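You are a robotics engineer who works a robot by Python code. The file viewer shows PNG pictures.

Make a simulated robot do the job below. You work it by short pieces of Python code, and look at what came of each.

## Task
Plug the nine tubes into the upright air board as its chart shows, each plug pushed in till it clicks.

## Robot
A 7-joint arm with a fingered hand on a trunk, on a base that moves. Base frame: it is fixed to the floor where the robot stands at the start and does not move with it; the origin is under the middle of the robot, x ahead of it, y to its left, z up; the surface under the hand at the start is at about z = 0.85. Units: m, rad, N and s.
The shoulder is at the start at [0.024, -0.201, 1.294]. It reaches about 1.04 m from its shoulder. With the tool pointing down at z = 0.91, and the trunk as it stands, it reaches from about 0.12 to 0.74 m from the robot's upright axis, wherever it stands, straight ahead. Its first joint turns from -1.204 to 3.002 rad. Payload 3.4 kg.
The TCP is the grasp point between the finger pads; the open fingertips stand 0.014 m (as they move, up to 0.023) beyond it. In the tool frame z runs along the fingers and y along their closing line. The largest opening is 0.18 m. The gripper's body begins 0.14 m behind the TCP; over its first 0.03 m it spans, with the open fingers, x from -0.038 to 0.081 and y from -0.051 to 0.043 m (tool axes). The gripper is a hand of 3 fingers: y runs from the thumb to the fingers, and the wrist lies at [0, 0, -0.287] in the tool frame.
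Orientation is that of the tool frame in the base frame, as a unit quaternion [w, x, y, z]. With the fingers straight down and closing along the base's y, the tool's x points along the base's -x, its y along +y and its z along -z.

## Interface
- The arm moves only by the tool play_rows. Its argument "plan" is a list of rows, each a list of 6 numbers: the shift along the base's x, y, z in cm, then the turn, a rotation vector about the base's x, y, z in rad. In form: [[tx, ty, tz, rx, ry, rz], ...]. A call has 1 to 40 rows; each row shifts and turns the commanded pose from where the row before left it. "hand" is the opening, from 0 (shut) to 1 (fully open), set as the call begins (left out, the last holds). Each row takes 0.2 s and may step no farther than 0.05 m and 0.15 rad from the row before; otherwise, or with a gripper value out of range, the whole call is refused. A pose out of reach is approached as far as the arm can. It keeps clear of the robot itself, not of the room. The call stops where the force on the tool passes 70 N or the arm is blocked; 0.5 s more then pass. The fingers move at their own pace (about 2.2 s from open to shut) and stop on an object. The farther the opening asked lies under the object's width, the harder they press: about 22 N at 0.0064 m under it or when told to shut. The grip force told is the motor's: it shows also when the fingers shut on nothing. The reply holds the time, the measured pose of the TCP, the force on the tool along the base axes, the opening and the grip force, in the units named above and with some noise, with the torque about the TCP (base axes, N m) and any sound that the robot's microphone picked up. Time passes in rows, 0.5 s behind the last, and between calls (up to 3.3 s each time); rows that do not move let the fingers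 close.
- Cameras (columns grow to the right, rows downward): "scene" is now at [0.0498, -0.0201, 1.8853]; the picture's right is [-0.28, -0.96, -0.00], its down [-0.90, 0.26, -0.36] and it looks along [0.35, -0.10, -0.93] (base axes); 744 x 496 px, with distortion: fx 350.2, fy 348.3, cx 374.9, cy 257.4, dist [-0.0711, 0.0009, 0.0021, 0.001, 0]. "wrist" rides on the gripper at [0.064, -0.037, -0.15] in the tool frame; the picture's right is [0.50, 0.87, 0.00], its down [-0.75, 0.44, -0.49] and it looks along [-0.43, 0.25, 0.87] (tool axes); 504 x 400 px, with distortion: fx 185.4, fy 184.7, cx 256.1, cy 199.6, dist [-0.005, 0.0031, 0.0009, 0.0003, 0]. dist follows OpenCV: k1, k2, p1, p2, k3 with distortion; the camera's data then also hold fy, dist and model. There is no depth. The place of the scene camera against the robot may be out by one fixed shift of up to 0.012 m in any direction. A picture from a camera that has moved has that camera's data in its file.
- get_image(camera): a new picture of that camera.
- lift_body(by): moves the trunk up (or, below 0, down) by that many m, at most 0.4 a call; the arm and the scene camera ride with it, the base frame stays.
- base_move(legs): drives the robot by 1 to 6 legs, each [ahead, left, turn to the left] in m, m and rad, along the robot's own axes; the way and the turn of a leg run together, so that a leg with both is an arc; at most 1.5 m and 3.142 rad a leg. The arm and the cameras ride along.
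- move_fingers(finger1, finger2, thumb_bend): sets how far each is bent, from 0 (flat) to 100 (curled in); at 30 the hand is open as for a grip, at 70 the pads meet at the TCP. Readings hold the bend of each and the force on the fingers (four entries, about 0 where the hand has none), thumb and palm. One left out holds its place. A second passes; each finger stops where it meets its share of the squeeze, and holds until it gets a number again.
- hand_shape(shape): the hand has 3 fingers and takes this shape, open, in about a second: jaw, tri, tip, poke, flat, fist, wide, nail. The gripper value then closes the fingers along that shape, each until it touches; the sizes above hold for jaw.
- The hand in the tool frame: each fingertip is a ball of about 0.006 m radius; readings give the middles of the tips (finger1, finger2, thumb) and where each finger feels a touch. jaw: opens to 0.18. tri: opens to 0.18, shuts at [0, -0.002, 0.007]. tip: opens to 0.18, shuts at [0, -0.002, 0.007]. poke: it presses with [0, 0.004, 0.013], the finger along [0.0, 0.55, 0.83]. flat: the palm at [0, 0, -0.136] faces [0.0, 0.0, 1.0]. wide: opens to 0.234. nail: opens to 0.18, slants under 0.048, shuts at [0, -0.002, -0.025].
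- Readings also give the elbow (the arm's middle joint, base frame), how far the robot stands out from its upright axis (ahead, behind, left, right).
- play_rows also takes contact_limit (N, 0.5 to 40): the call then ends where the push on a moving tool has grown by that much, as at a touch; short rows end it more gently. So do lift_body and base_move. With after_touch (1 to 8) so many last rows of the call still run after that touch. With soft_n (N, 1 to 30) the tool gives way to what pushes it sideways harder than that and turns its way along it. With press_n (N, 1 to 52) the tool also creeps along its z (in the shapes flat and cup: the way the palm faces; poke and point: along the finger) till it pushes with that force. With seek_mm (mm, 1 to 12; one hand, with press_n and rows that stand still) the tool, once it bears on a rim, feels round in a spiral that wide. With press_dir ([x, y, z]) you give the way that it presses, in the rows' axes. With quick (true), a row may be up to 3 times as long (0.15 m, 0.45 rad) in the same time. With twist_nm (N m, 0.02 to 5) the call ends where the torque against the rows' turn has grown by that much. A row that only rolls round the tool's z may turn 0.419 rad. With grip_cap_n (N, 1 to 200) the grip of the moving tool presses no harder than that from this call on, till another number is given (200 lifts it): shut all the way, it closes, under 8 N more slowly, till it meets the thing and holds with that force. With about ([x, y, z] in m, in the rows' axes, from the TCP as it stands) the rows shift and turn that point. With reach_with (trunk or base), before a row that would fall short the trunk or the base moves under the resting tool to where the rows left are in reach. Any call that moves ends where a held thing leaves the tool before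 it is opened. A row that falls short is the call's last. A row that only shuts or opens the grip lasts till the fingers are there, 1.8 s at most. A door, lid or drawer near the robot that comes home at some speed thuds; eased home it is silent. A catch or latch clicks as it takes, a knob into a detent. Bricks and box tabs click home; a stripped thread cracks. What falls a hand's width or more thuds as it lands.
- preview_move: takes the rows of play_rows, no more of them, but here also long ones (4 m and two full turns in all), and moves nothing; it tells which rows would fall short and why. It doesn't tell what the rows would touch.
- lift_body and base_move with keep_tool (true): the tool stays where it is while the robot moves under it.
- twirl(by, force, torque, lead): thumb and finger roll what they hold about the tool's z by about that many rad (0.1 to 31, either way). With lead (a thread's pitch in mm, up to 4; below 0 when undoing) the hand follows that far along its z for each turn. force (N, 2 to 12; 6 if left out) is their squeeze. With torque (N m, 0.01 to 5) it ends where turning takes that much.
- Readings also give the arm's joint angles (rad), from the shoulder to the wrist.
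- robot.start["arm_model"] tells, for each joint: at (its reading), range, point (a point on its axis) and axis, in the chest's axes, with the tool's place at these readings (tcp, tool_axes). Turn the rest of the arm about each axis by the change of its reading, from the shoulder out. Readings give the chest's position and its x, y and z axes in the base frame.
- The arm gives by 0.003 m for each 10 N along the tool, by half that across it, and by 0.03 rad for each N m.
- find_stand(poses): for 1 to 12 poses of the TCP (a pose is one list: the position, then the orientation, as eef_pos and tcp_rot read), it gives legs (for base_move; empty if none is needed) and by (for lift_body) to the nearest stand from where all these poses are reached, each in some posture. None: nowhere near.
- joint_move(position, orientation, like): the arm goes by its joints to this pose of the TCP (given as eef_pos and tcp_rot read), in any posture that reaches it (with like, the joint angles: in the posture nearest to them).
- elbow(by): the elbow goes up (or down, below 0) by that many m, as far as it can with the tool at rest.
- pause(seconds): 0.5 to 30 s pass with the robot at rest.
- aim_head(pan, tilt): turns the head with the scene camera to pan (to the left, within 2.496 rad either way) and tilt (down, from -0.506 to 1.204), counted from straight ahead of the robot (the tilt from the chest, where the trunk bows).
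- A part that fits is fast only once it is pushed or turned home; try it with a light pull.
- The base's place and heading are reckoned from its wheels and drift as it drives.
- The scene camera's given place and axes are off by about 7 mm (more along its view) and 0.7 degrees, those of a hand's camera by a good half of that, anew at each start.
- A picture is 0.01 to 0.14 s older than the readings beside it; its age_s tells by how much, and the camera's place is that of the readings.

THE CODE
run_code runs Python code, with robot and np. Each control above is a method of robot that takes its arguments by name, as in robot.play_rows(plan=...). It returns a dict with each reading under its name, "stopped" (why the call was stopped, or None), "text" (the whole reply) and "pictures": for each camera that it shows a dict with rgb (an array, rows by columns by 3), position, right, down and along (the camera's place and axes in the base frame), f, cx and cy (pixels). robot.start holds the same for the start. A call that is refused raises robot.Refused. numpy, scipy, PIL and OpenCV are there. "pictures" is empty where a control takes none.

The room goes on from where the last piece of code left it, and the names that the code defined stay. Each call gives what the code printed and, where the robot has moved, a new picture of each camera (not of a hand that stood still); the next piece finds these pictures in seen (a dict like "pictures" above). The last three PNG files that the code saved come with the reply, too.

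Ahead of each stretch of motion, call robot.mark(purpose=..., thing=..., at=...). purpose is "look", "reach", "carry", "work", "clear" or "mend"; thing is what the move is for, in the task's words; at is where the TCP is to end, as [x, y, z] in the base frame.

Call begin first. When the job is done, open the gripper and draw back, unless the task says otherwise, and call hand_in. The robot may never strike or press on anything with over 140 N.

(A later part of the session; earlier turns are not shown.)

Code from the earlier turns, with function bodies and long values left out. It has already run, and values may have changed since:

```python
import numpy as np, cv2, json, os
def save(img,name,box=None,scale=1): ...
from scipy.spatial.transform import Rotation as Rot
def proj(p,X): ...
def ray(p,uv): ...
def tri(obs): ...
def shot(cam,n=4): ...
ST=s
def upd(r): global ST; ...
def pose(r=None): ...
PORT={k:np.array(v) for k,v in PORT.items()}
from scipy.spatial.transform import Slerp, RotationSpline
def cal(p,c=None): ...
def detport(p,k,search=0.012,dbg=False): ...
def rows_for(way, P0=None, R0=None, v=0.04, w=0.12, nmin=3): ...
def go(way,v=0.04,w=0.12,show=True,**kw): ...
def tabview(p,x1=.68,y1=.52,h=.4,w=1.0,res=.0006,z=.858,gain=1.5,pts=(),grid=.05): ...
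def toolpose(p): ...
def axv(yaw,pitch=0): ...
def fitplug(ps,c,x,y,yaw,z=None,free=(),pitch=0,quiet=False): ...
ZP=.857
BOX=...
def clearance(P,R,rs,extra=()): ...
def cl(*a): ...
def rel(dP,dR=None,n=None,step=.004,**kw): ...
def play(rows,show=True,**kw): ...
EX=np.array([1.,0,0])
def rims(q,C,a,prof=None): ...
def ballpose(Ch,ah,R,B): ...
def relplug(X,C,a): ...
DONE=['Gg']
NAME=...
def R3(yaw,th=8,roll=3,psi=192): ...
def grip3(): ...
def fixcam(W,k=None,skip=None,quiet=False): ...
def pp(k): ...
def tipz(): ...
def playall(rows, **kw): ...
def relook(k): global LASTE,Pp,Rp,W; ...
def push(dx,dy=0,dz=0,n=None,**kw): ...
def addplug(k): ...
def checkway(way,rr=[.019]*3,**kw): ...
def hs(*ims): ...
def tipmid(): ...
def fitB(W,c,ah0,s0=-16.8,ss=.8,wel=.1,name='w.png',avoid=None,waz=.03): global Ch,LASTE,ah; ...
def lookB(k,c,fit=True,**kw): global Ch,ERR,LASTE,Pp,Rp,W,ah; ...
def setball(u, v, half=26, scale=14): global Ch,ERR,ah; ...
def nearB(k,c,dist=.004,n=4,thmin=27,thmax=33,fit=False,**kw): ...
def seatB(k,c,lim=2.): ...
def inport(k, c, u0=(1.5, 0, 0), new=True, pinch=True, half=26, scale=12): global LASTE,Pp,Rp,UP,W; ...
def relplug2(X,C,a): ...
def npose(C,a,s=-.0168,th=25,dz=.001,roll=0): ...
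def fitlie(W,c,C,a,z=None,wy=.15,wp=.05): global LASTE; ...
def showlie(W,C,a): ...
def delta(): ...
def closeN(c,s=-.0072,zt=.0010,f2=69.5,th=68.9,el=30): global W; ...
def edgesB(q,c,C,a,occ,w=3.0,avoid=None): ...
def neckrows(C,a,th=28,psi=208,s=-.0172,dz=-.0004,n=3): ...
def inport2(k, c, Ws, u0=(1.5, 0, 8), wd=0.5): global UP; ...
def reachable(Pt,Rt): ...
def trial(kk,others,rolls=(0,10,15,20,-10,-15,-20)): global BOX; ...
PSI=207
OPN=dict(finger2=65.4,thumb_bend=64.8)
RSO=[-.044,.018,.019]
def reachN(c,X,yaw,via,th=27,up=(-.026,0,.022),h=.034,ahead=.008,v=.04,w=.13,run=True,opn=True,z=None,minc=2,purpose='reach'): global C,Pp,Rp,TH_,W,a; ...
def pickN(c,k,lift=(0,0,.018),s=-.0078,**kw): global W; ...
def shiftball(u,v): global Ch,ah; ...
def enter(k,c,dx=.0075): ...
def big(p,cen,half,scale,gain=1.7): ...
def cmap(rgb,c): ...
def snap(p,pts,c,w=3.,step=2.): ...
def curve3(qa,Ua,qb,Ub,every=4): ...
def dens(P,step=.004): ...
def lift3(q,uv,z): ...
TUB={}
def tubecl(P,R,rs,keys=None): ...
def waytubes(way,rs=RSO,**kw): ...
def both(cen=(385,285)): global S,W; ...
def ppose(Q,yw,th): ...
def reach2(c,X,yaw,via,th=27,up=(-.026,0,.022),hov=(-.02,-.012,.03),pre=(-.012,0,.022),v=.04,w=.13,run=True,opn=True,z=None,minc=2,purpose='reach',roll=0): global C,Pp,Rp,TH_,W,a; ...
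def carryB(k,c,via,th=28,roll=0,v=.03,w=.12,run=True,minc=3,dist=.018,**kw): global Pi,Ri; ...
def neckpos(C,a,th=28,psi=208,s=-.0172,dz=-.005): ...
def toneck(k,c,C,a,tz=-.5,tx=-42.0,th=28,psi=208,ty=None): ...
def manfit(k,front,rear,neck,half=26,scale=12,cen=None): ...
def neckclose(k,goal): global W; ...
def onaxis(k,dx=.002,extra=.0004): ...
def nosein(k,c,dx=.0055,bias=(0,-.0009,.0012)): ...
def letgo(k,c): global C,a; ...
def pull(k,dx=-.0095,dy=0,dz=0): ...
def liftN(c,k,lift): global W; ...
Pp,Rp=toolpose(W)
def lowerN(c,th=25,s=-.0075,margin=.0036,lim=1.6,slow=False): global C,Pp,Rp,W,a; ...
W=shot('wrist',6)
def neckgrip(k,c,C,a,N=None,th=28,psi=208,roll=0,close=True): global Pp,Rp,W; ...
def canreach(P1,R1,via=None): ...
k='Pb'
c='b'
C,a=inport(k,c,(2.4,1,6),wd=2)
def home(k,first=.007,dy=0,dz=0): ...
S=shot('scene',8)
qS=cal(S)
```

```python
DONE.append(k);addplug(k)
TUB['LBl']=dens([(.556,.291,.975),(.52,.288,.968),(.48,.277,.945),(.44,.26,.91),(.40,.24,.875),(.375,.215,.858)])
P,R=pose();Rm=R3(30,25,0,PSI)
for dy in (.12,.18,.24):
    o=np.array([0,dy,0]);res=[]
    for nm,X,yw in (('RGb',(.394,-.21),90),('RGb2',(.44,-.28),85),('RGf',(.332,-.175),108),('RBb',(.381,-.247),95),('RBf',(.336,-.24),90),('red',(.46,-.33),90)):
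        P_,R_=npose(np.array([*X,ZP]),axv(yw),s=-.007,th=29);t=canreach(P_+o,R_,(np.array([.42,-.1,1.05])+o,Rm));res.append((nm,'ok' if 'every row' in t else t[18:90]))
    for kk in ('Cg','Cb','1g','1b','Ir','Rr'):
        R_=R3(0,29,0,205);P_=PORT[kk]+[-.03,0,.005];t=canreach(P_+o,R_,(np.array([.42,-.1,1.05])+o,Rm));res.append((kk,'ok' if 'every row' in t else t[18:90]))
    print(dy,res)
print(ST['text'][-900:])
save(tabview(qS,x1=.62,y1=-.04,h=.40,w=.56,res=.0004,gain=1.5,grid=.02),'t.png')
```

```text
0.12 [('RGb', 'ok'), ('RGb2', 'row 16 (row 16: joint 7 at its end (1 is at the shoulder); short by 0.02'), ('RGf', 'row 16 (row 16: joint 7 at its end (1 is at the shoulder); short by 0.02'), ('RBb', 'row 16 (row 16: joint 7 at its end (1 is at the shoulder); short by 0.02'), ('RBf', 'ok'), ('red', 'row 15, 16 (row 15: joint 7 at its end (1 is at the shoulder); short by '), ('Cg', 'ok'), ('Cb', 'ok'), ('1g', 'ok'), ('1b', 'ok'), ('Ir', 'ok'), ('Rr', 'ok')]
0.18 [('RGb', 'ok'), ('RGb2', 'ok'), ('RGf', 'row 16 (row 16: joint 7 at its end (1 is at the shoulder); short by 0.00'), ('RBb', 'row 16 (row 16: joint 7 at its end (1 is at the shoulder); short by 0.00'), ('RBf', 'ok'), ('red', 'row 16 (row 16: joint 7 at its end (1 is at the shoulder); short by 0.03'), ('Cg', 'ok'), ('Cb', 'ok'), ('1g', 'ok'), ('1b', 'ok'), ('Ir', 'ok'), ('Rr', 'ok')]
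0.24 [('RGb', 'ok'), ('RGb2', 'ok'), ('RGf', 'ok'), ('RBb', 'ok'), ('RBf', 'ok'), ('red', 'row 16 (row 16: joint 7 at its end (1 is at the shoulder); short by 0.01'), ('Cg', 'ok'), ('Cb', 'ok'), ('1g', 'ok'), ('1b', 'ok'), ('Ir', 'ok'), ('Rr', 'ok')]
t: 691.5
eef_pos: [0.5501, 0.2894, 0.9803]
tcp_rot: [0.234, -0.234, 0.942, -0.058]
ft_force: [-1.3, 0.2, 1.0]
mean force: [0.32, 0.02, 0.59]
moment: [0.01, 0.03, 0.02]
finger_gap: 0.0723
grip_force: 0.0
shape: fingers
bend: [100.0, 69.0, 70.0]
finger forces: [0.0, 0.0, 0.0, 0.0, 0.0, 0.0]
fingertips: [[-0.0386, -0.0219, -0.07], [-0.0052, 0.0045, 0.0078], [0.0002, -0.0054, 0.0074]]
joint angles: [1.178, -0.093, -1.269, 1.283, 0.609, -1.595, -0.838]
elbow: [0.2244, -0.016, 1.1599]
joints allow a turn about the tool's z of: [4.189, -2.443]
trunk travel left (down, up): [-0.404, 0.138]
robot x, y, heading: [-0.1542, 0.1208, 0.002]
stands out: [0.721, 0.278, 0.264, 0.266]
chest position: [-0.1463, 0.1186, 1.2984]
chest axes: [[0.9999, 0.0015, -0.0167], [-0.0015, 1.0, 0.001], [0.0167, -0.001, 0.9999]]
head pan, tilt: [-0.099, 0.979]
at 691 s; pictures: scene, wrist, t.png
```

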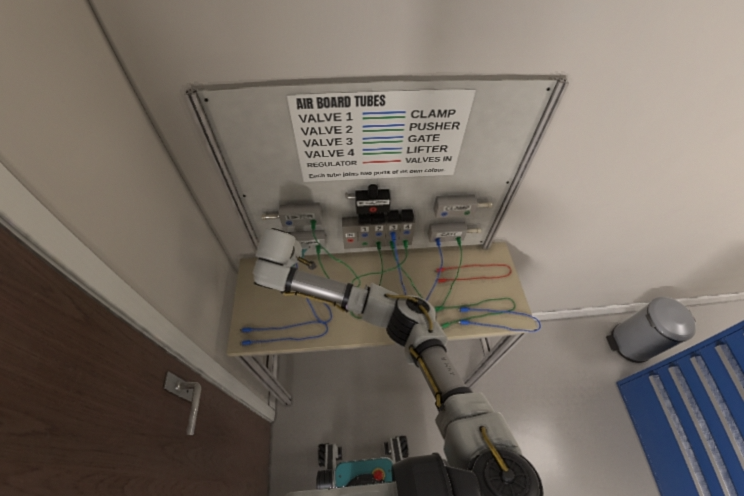

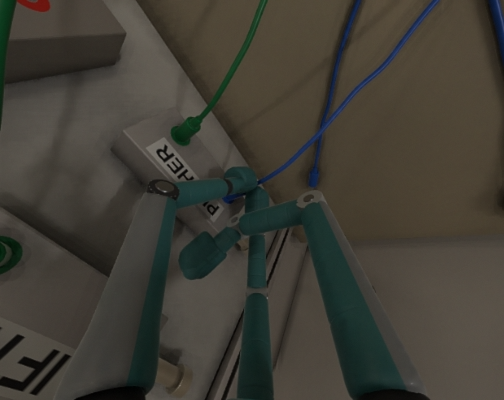

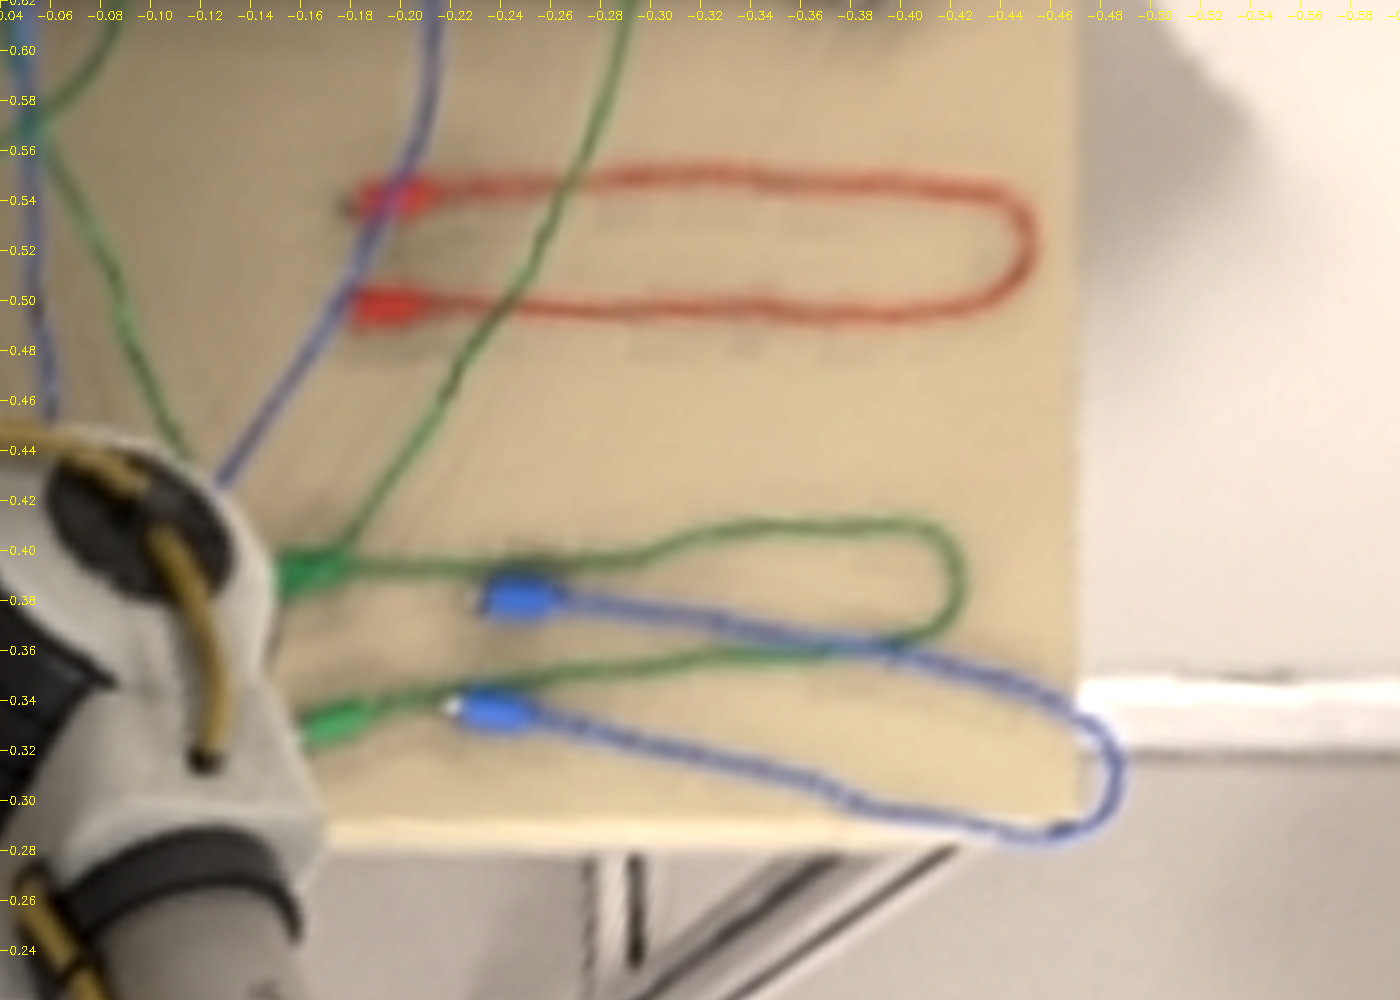

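```python
for nm,u in (('cabinet corner',(617,381)),('cabinet edge',(680,490)),('cabinet far',(744,323)),('bin top',(672,318)),('bin foot',(615,345))):
    print(nm,[lift3(qS,u,z).round(2).tolist() for z in (0,.5,.9,1.1)])
save(S['rgb'],'s.png',box=(480,240,744,496),scale=4)
```

```text
cabinet corner [[0.25, -1.31, 0.0], [0.16, -0.94, 0.5], [0.09, -0.64, 0.9], [0.06, -0.49, 1.1]]
cabinet edge [[-0.31, -1.41, 0.0], [-0.25, -1.02, 0.5], [-0.21, -0.7, 0.9], [-0.18, -0.54, 1.1]]
cabinet far [[0.49, -2.38, -0.0], [0.34, -1.73, 0.5], [0.22, -1.21, 0.9], [0.16, -0.95, 1.1]]
bin top [[0.58, -1.86, 0.0], [0.41, -1.34, 0.5], [0.27, -0.93, 0.9], [0.2, -0.73, 1.1]]
bin foot [[0.45, -1.39, 0.0], [0.31, -1.0, 0.5], [0.2, -0.68, 0.9], [0.14, -0.53, 1.1]]
at 691 s; pictures: s.png
```

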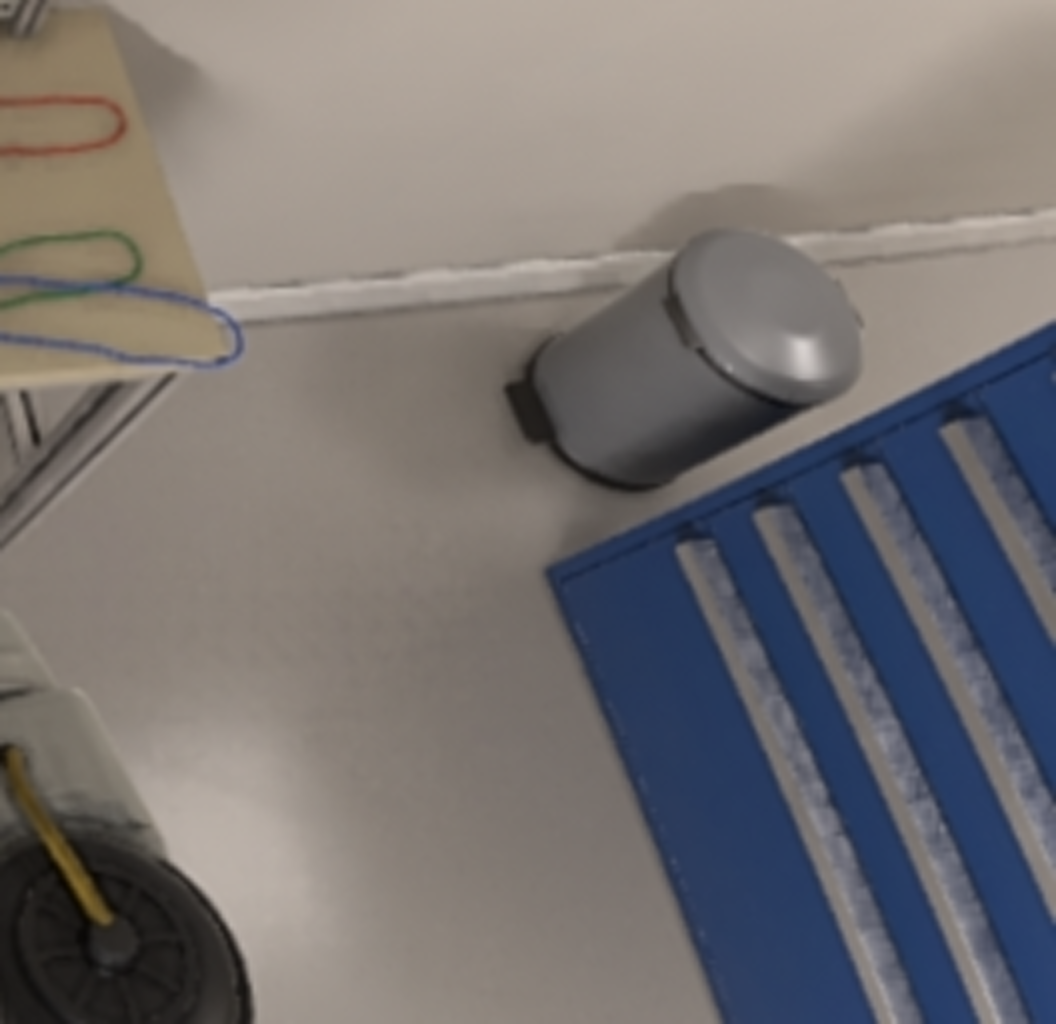

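```python
P,R=pose();Rt=R3(35,22,0,PSI);sl=Slerp([0,1],Rot.from_matrix([R,Rt]))
way=[(P+[-.026,.003,.022],sl(.03).as_matrix()),(np.array([.46,.275,1.05]),sl(.4).as_matrix()),(np.array([.40,.22,1.06]),Rt)]
B0=dict(BOX);BOX.pop('tPb');BOX.pop('pPb');ok=checkway(way,RSO,v=.04);BOX.update(B0);waytubes(way,v=.04)
print([ (cl(way[-1][0]-[0,dy,0],Rt,RSO),min(v_[0] for v_ in tubecl(way[-1][0]-[0,dy,0],Rt,RSO).values())) for dy in (0,.08,.16,.26)])
if ok>5:
    robot.mark(purpose='clear',thing='plug in port '+NAME[k],at=way[-1][0].round(3).tolist())
    upd(robot.move_fingers(**OPN));go(way,v=.04,show=False)
    robot.mark(purpose='reach',thing='right green tube',at=[.40,-.04,1.06])
    r=upd(robot.base_move(legs=[[0,-.26,0]]));print(r['stopped'],r['robot x, y, heading'],r['eef_pos'],r['t'])
    W=shot('wrist',8);S=shot('scene',8)
```

```text
way: 8 rows, least clearance tLg 10.6 #58 at row 0 | every row is in reach
  tubes {'LGl': (16.8, 55, 1), 'LBl': (11.0, 21, 0)}
[('tLg 98.3 #53', 79.0), ('tLg 131.1 #0', 74.1), ('t3b 116.4 #47', 86.4), ('t3b 101.1 #42', 77.7)]
None [-0.1549, -0.1429, 0.002] [0.3993, -0.0463, 1.0609] 696.9
at 697 s; pictures: scene, wrist
```

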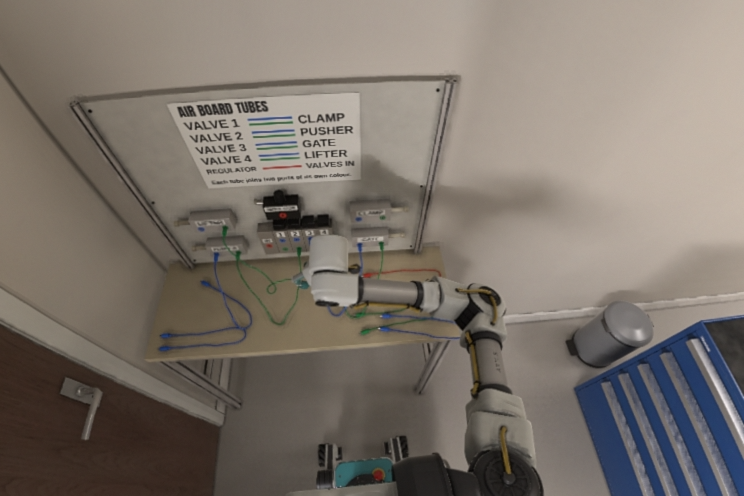

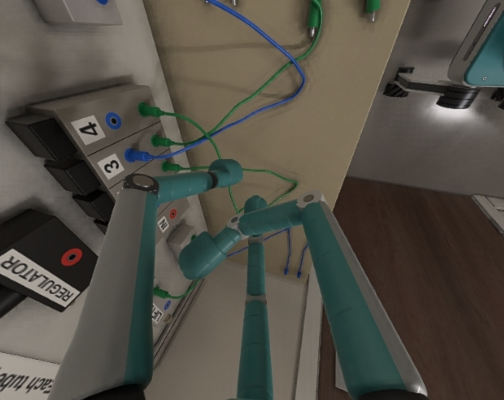

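```python
for nm,p in (('W',W),('S',S)):
    q=cal(p)
    for j in PORT:
        if j in DONE: continue
        try: t=detport(q,j,.014)
        except Exception as e: t=None
        if t is not None: print(nm,j,((t[1]-PORT[j])*1e3).round(1),(t[0]-proj(q,PORT[j])).round(1),'%.4f'%t[3])
q=cal(W);im=cv2.resize(np.clip(W['rgb']*1.6,0,255).astype(np.uint8),None,fx=3,fy=3,interpolation=cv2.INTER_CUBIC)
for j in PORT:
    for rg in rims(q,PORT[j],EX,[(0,9.4)]):
        for u in rg:
            if np.isfinite(u).all(): cv2.circle(im,(int(u[0]*3+1),int(u[1]*3+1)),1,(255,255,0),-1)
for T in TUB.values():
    for u in proj(q,T[::2]):
        if np.isfinite(u).all(): cv2.circle(im,(int(u[0]*3+1),int(u[1]*3+1)),1,(255,0,255),-1)
save(im,'w.png')
```

```text
W Lb [ 0.  -6.8 -1.4] [-0.6 -1.8] 0.0006
W Rr [ 0.  -5.2 -1.8] [-1.4 -3.8] 0.0001
W Ir [ 0.  -5.9 -2.1] [-0.3 -2.8] 0.0004
W 4b [ 0.  -5.7 -1.9] [-1.1 -5.4] 0.0001
S Lb [ 0.  -4.6 -2.1] [1.8 0.3] 0.0003
S Cb [ 0.  -5.1 -1.8] [1.7 0.3] 0.0002
S Cg [ 0.  -4.9 -1.2] [1.6 0.2] 0.0003
S Rr [ 0.  -4.6 -2.4] [1.8 0.4] 0.0002
S Ir [ 0.  -4.8 -1.7] [1.6 0.2] 0.0002
S 1b [ 0.  -4.9 -2. ] [1.7 0.3] 0.0002
S 1g [ 0.  -4.6 -1.5] [1.5 0.2] 0.0002
S 2b [ 0.  -4.5 -1.6] [1.5 0.2] 0.0002
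at 697 s; pictures: w.png
```

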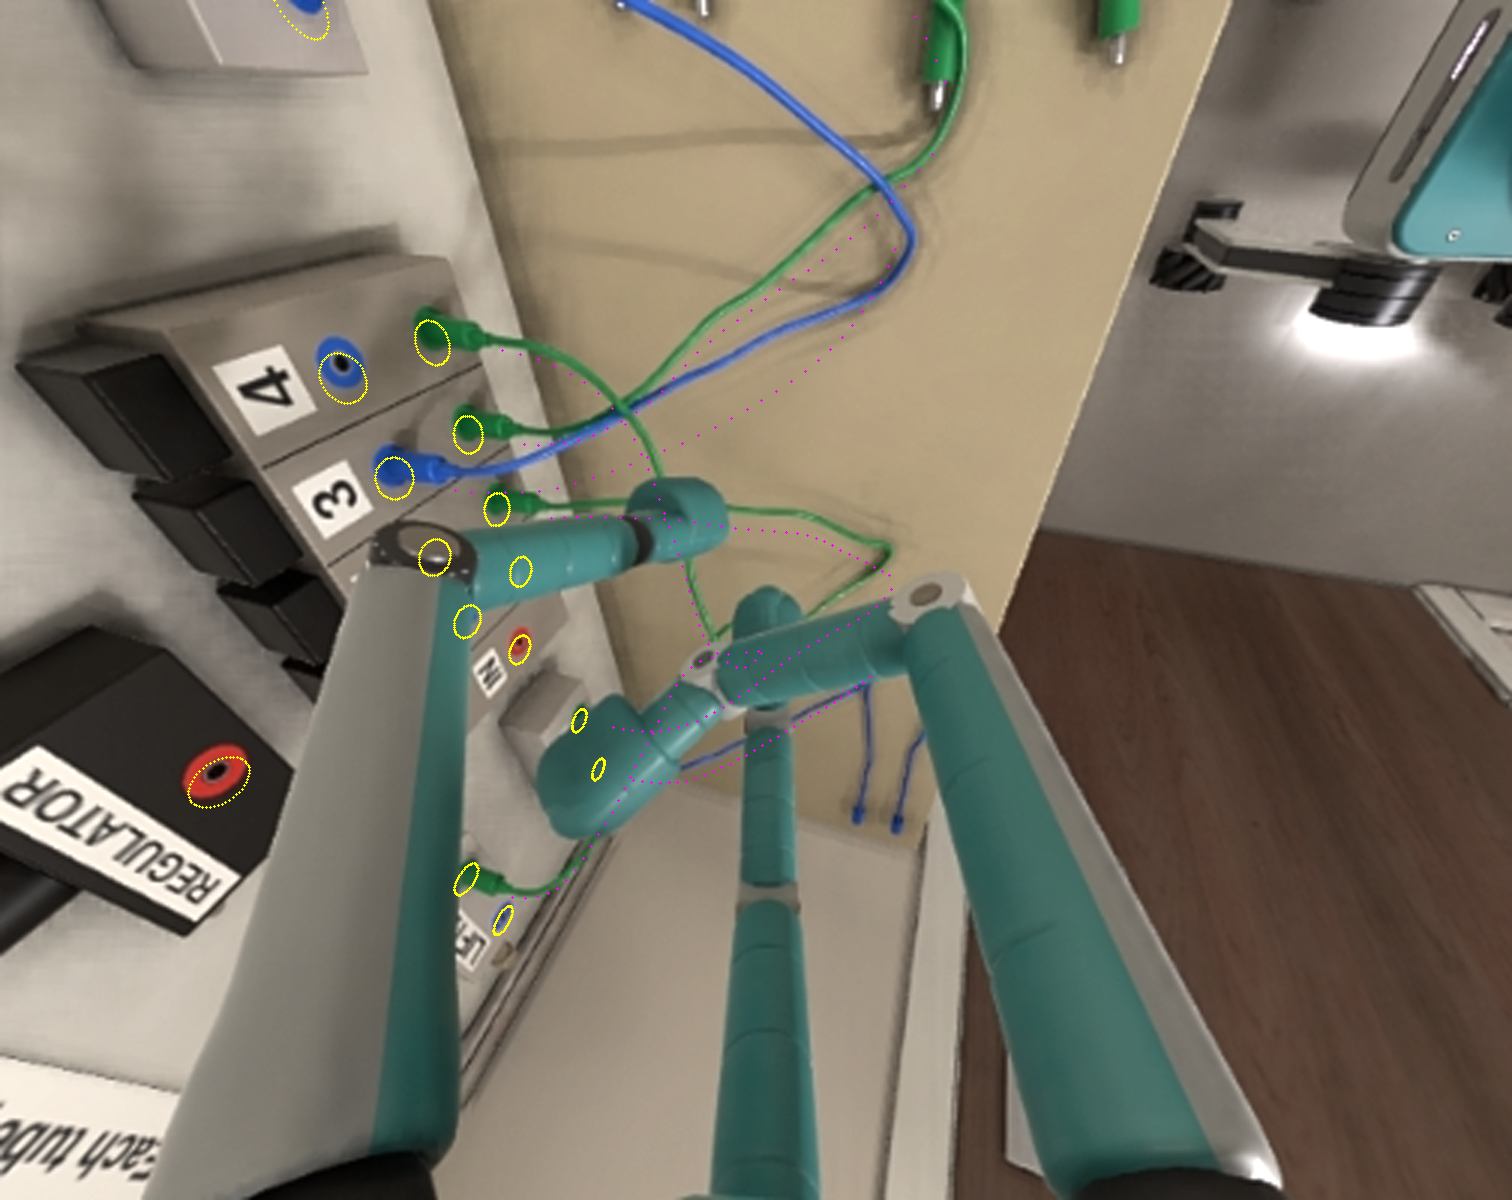

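```python
def shiftworld(o):
    o=np.array(o,float)
    for j in PORT: PORT[j]=PORT[j]+o
    for b in BOX: BOX[b]=tuple((np.array(x,float)+o).tolist() for x in BOX[b])
    for t in TUB: TUB[t]=TUB[t]+o
shiftworld([.0011,-.0046,0])
qS=cal(S)
print(tri([(q,np.array([912,245.])/3),(qS,np.array([338,315.5]))]))
TUB['B2l']=dens([(.557,-.029,1.023),(.52,-.033,1.012),(.49,-.04,.985),(.45,-.05,.945),(.41,-.062,.905),(.385,-.085,.885)])
TUB['B2r']=dens([(.557,-.182,.975),(.52,-.18,.969),(.48,-.165,.952),(.44,-.137,.925),(.405,-.11,.897),(.385,-.085,.885)])
RGb=fitplug([S],'g',.392,-.167,90);RGf=fitplug([S],'g',.333,-.18,106);RBb=fitplug([S],'b',.382,-.252,88);RBf=fitplug([S],'b',.337,-.245,85)
for yq in (-.205,-.215):
  for th in (10,20,28):
    P_,R_=ppose([.394,yq,.854],90,th);print(yq,th,cl(P_,R_,RSO),{k_:v_ for k_,v_ in tubecl(P_,R_,RSO).items() if v_[0]<25})
save(tabview(qS,x1=.62,y1=-.04,h=.36,w=.5,res=.0004,gain=1.5,grid=.02),'t.png')
```

```text
(array([ 0.3903, -0.0975,  0.8605]), [array([ 0. , -0.1]), array([-0., -0.])])
plug {'x': 391.0, 'y': -169.0, 'yaw': 97.8} rms 0.137 143
plug {'x': 331.0, 'y': -181.4, 'yaw': 106.0} rms 0.112 146
plug {'x': 378.7, 'y': -252.8, 'yaw': 85.9} rms 0.08 145
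plug {'x': 333.7, 'y': -243.1, 'yaw': 78.5} rms 0.065 147
-0.205 10 tGg 54.7 #72 {'G1r': (-6.7, 50)}
-0.205 20 tGg 60.4 #72 {'G1r': (-9.3, 51)}
-0.205 28 tGg 67.2 #57 {'G1r': (-6.1, 51)}
-0.215 10 tGg 57.9 #72 {'G1r': (-9.4, 51)}
-0.215 20 tGg 66.4 #72 {'G1r': (-4.4, 52)}
-0.215 28 tGg 65.7 #57 {'G1r': (1.0, 53)}
at 697 s; pictures: t.png
```

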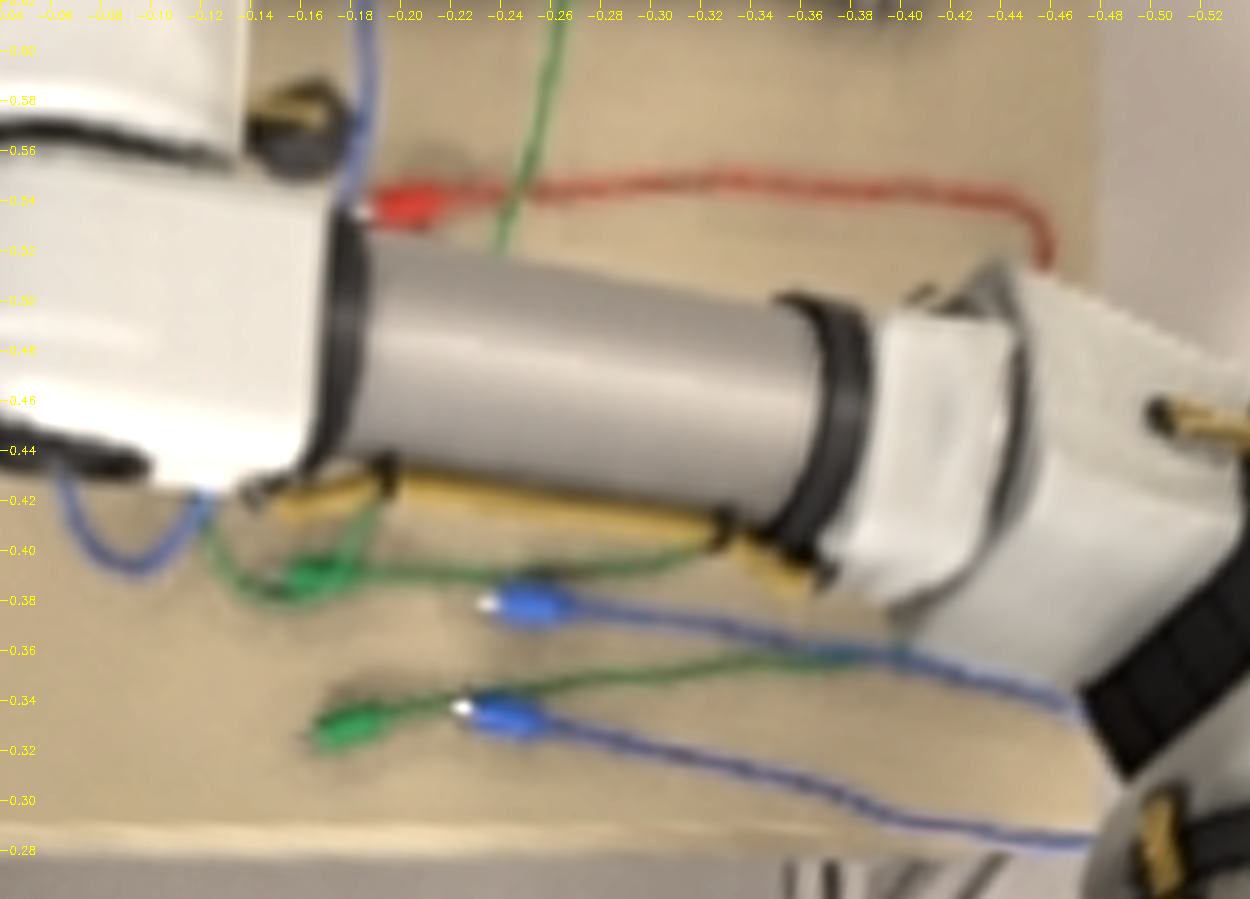

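```python
import inspect
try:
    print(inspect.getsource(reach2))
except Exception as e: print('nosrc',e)
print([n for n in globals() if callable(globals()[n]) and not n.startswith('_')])
print(PORT)
print(ST.keys() if hasattr(ST,'keys') else ST)
ps=shot('scene'); pw=shot('wrist')
print(ps.keys())
save(ps['rgb'],'s.png') if False else None
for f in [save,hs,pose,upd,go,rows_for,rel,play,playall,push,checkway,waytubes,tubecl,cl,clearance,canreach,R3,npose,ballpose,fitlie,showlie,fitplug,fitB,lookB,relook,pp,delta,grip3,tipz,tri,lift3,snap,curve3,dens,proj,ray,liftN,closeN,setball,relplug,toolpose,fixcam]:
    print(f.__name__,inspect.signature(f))
```

```text
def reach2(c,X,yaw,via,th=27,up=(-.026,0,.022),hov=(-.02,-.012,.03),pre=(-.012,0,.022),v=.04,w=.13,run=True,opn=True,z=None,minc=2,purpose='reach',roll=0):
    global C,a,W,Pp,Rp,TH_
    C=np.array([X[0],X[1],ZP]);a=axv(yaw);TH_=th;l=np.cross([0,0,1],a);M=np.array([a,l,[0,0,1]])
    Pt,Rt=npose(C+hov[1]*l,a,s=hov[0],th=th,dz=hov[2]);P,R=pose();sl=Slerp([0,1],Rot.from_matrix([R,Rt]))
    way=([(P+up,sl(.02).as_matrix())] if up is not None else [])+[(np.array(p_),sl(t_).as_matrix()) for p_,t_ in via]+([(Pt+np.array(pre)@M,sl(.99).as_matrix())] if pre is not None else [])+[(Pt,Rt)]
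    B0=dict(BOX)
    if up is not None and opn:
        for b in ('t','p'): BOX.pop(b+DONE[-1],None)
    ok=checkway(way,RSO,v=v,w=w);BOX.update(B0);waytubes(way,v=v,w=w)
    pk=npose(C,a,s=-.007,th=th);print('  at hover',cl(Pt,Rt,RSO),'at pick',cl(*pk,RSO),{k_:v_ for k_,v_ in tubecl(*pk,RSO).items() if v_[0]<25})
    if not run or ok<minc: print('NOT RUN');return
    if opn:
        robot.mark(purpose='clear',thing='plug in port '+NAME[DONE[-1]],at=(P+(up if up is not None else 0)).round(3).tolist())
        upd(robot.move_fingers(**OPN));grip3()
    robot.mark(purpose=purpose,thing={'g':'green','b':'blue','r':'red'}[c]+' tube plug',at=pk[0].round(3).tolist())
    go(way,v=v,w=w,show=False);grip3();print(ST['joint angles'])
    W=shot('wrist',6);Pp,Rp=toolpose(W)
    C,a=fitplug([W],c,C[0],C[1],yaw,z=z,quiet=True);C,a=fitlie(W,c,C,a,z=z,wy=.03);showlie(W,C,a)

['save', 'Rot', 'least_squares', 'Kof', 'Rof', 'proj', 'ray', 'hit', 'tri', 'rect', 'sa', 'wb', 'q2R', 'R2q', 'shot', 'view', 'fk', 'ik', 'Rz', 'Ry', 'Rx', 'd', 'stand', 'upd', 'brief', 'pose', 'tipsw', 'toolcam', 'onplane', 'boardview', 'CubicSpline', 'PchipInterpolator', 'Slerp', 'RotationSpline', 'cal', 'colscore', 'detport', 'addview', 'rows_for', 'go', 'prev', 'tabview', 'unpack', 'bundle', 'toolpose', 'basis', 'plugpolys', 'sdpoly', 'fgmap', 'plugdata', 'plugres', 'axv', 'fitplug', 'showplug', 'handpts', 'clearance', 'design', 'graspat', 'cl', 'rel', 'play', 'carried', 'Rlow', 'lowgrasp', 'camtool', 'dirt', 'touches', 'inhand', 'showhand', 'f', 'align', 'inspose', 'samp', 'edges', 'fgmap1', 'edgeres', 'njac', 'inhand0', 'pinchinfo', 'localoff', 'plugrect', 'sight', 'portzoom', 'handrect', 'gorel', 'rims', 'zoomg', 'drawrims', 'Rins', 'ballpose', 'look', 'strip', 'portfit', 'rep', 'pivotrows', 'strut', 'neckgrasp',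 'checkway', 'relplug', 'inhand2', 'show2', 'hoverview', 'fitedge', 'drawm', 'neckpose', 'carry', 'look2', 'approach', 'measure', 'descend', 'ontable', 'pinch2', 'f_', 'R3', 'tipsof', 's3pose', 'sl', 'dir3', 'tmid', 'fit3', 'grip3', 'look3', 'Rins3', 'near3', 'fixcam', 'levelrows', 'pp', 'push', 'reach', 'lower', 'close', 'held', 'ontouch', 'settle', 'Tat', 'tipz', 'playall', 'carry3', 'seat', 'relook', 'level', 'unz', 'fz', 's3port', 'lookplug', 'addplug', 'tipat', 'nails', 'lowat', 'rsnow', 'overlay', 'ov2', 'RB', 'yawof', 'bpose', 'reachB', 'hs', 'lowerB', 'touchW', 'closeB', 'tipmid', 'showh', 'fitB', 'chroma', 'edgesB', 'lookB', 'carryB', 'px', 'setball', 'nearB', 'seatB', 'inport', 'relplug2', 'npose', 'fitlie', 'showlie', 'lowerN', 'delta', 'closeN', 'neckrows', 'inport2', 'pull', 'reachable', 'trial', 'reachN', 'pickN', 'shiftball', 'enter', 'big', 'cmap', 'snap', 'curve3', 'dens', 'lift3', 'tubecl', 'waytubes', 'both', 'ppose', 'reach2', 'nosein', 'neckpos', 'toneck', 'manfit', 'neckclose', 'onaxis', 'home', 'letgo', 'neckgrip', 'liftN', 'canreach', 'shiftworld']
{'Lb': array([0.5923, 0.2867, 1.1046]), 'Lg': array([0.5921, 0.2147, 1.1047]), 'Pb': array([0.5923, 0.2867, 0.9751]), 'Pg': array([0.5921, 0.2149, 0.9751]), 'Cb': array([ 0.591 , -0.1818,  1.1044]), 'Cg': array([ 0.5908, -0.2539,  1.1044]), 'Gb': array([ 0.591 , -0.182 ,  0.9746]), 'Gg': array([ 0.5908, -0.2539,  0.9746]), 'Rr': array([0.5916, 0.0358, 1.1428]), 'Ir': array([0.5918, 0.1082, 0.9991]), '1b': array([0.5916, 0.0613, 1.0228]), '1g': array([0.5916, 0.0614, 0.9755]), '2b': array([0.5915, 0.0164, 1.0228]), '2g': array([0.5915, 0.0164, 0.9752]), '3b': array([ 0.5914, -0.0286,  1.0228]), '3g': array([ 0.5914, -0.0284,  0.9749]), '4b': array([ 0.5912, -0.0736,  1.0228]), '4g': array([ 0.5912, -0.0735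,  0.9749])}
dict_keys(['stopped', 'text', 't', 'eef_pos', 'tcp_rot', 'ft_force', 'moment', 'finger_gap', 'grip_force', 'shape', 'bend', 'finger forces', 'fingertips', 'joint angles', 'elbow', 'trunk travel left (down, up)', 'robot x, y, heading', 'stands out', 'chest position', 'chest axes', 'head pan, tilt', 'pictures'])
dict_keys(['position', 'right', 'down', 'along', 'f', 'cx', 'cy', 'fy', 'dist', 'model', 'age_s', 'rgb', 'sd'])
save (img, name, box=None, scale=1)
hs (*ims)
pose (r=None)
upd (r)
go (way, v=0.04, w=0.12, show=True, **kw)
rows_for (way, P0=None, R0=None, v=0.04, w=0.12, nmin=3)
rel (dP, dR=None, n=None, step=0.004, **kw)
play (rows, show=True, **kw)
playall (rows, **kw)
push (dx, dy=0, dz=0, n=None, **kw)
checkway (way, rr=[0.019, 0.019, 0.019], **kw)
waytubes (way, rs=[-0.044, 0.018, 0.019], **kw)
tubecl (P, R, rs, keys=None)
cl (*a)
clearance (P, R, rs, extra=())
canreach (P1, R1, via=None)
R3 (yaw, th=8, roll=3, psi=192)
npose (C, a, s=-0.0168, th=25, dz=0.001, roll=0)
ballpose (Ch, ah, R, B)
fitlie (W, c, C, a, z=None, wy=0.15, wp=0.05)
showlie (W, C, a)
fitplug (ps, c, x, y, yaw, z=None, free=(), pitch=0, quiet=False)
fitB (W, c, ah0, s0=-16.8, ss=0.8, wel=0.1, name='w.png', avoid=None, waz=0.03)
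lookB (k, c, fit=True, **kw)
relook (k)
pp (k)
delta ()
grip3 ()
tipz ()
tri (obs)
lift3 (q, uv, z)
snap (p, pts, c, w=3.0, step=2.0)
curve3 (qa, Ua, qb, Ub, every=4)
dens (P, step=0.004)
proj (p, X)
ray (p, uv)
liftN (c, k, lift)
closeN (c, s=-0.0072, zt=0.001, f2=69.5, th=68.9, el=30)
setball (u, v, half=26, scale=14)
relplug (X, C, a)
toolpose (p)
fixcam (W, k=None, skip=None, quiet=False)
at 697 s; pictures: none, as the robot has not moved
```

```python
S=shot('scene',8);W=shot('wrist',6)
for nm,p in (('scene',S),('wrist',W)):
    for j in PORT:
        r=detport(cal(p),j,.014)
        if r is not None: print(nm,j,((r[1]-PORT[j])*1e3).round(1),round(r[3]*1e3,2))
save(np.clip(S['rgb']*1.3,0,255).astype(np.uint8),'s.png',scale=2)
save(np.clip(W['rgb']*1.5,0,255).astype(np.uint8),'w.png',scale=2)
save(tabview(cal(S),x1=.64,y1=.02,h=.40,w=.54,res=.0005),'t.png')
print(ST['head pan, tilt'],pose())
```

```text
scene Lb [ 0.   0.9 -3.6] 0.27
scene Lg [ 0.   1.3 -4.7] 0.43
scene Cb [ 0.  -0.7 -3.2] 0.15
scene Cg [ 0.  -0.5 -2.9] 0.24
scene Gb [ 0.  -0.4 -6.5] 0.31
scene Gg [ 0.  -0.7 -7.3] 0.56
scene Rr [ 0.   0.4 -3.7] 0.18
scene Ir [ 0.   0.1 -2.6] 0.23
scene 1b [ 0.   0.  -3.3] 0.21
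scene 1g [ 0.   0.3 -3.6] 0.24
scene 2b [ 0.   0.4 -3. ] 0.17
scene 3b [ 0.   3.  -0.7] 0.48
wrist Lb [ 0.  -0.3 -1.7] 0.57
wrist Rr [ 0.   0.3 -2. ] 0.13
wrist Ir [ 0.  -0.1 -2.9] 0.38
wrist 2g [ 0.  -0.5 -3. ] 0.49
wrist 3b [ 0.  -0.5 -2.5] 0.24
wrist 3g [ 0.  -1.  -2.8] 0.23
wrist 4b [ 0.  -0.8 -2.7] 0.1
wrist 4g [ 0.  -0.9 -3. ] 0.32
[-0.099, 0.979] (array([ 0.3993, -0.0463,  1.0609]), array([[-0.4197, -0.854 ,  0.3075],
       [-0.8417,  0.493 ,  0.2203],
       [-0.3397, -0.1664, -0.9257]]))
at 697 s; pictures: s.png, w.png, t.png
```

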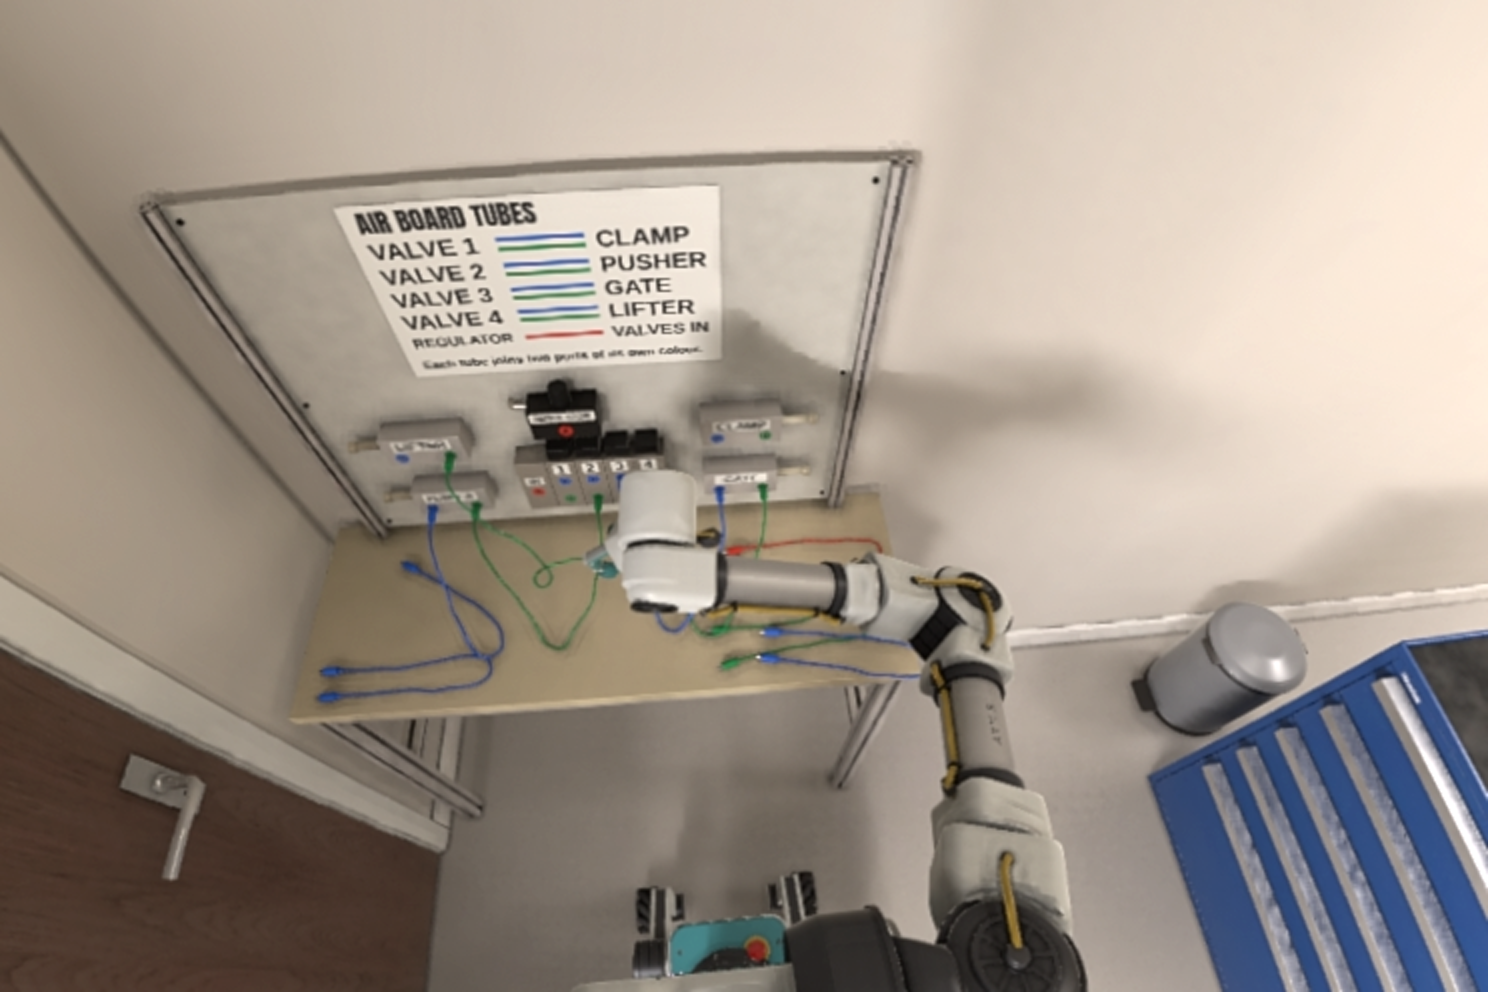

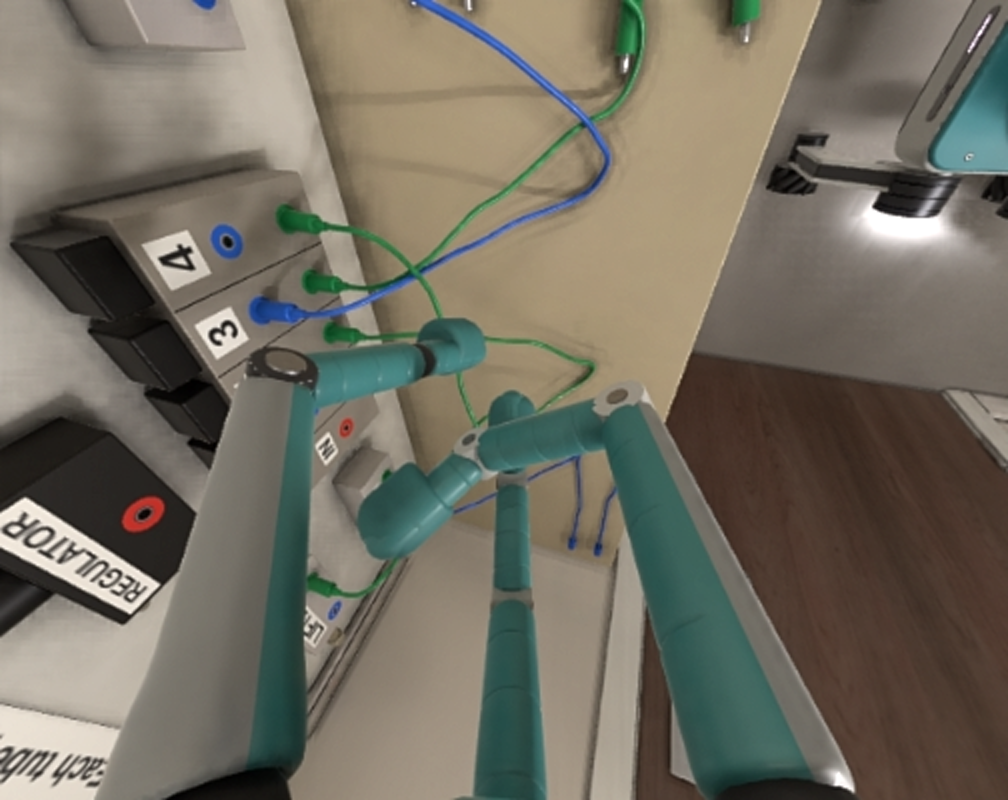

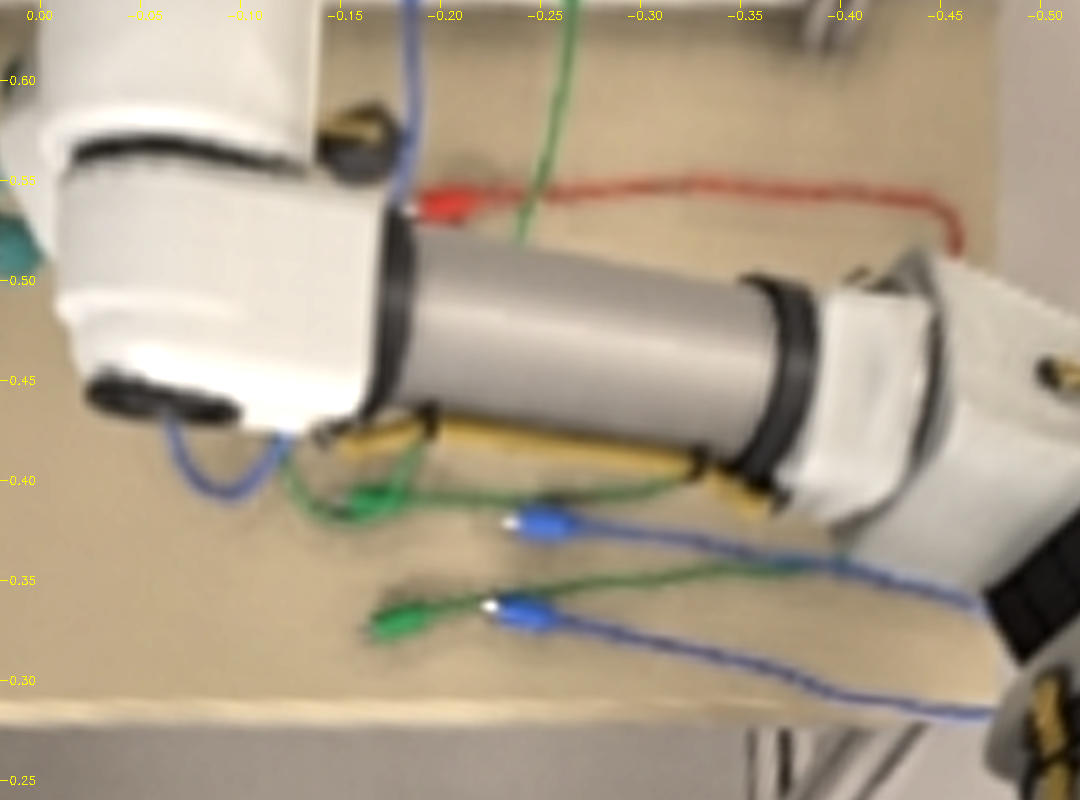

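```python
k,c='Cg','g'
for t in ('G1r','B2r'): print(t,TUB[t][::8].round(3).tolist())
Q=np.array([.393,-.216,.857])
for yw,th in ((90,28),(90,31),(85,30),(95,30)):
    P1,R1=ppose(Q,yw,th);print(yw,th,cl(P1,R1,RSO),{k_:v for k_,v in tubecl(P1,R1,RSO).items() if v[0]<25})
Ph,Rh=ppose(Q+[.008,-.022,.03],90,30);P,R=pose();sl=Slerp([0,1],Rot.from_matrix([R,Rh]))
way=[(np.array([.39,-.17,1.03]),sl(.5).as_matrix()),(Ph+[0,-.018,.04],sl(.97).as_matrix()),(Ph,Rh)]
checkway(way,RSO,v=.045,w=.13);waytubes(way,v=.045,w=.13)
```

```text
G1r [[0.557, -0.254, 0.975], [0.526, -0.25, 0.969], [0.498, -0.242, 0.957], [0.474, -0.231, 0.939], [0.453, -0.219, 0.917], [0.432, -0.205, 0.897], [0.411, -0.189, 0.88], [0.391, -0.167, 0.868]]
B2r [[0.557, -0.182, 0.975], [0.525, -0.18, 0.97], [0.496, -0.173, 0.96], [0.47, -0.16, 0.947], [0.448, -0.143, 0.931], [0.426, -0.127, 0.914], [0.405, -0.11, 0.897], [0.386, -0.086, 0.886]]
90 28 tGg 66.0 #57 {'G1r': (3.0, 52)}
90 31 tGg 65.8 #55 {'G1r': (5.3, 53)}
85 30 tGg 67.2 #55 {'G1r': (8.3, 52)}
95 30 tGg 64.2 #57 {'G1r': (0.9, 52)}
  way: 11 rows, least clearance tGg 53.1 #55 at row 9 | every row is in reach
  tubes {'G1r': (20.7, 50, 10)}
at 697 s; pictures: scene, wrist
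```

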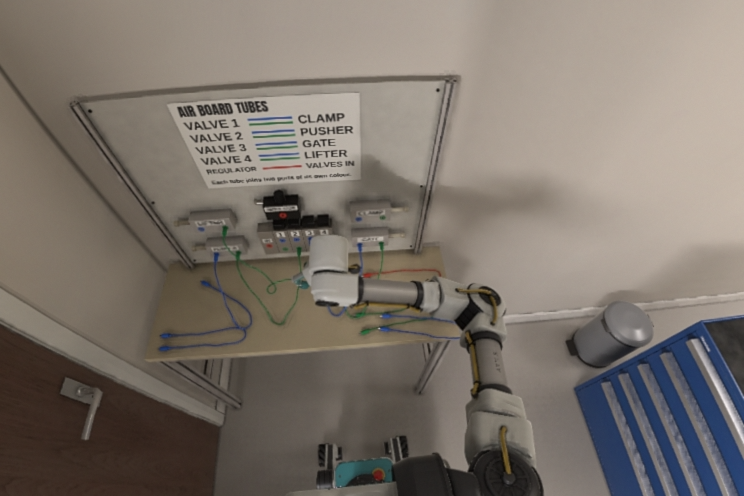

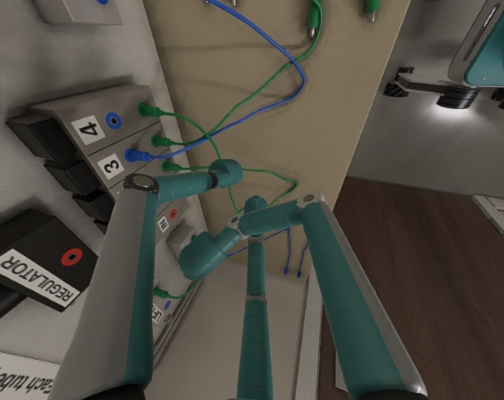

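```python
Ph,Rh=ppose(Q+[.008,-.020,.03],85,30);P,R=pose();sl=Slerp([0,1],Rot.from_matrix([R,Rh]))
way=[(np.array([.39,-.17,1.03]),sl(.5).as_matrix()),(Ph+[0,-.018,.04],sl(.97).as_matrix()),(Ph,Rh)]
checkway(way,RSO,v=.045,w=.13);waytubes(way,v=.045,w=.13)
robot.mark(purpose='reach',thing='green tube behind its plug',at=ppose(Q,85,30)[0].round(3).tolist())
go(way,v=.045,w=.13,show=False);grip3();print(ST['joint angles'])
W=shot('wrist',6);S=shot('scene',6);Pp,Rp=toolpose(W)
save(tabview(cal(W),x1=.47,y1=-.10,h=.17,w=.22,res=.0002,grid=.02,z=.856),'t.png')
save(np.clip(W['rgb']*1.5,0,255).astype(np.uint8),'w.png',scale=2)
```

```text
way: 10 rows, least clearance tGg 55.0 #55 at row 9 | every row is in reach
  tubes {'G1r': (21.8, 48, 9)}
  F 0.0 0.1 0.1 tips [[-38.6, -21.9, -70.0], [-15.0, 9.5, 7.9], [-0.2, -19.5, 6.7]] touch [None, None, None] ft [0.1, 0.4, 1.1] t 699.4  []
[0.899, 0.836, -1.063, 1.906, 1.419, -1.234, -2.627]
at 699 s; pictures: scene, wrist, t.png, w.png
```

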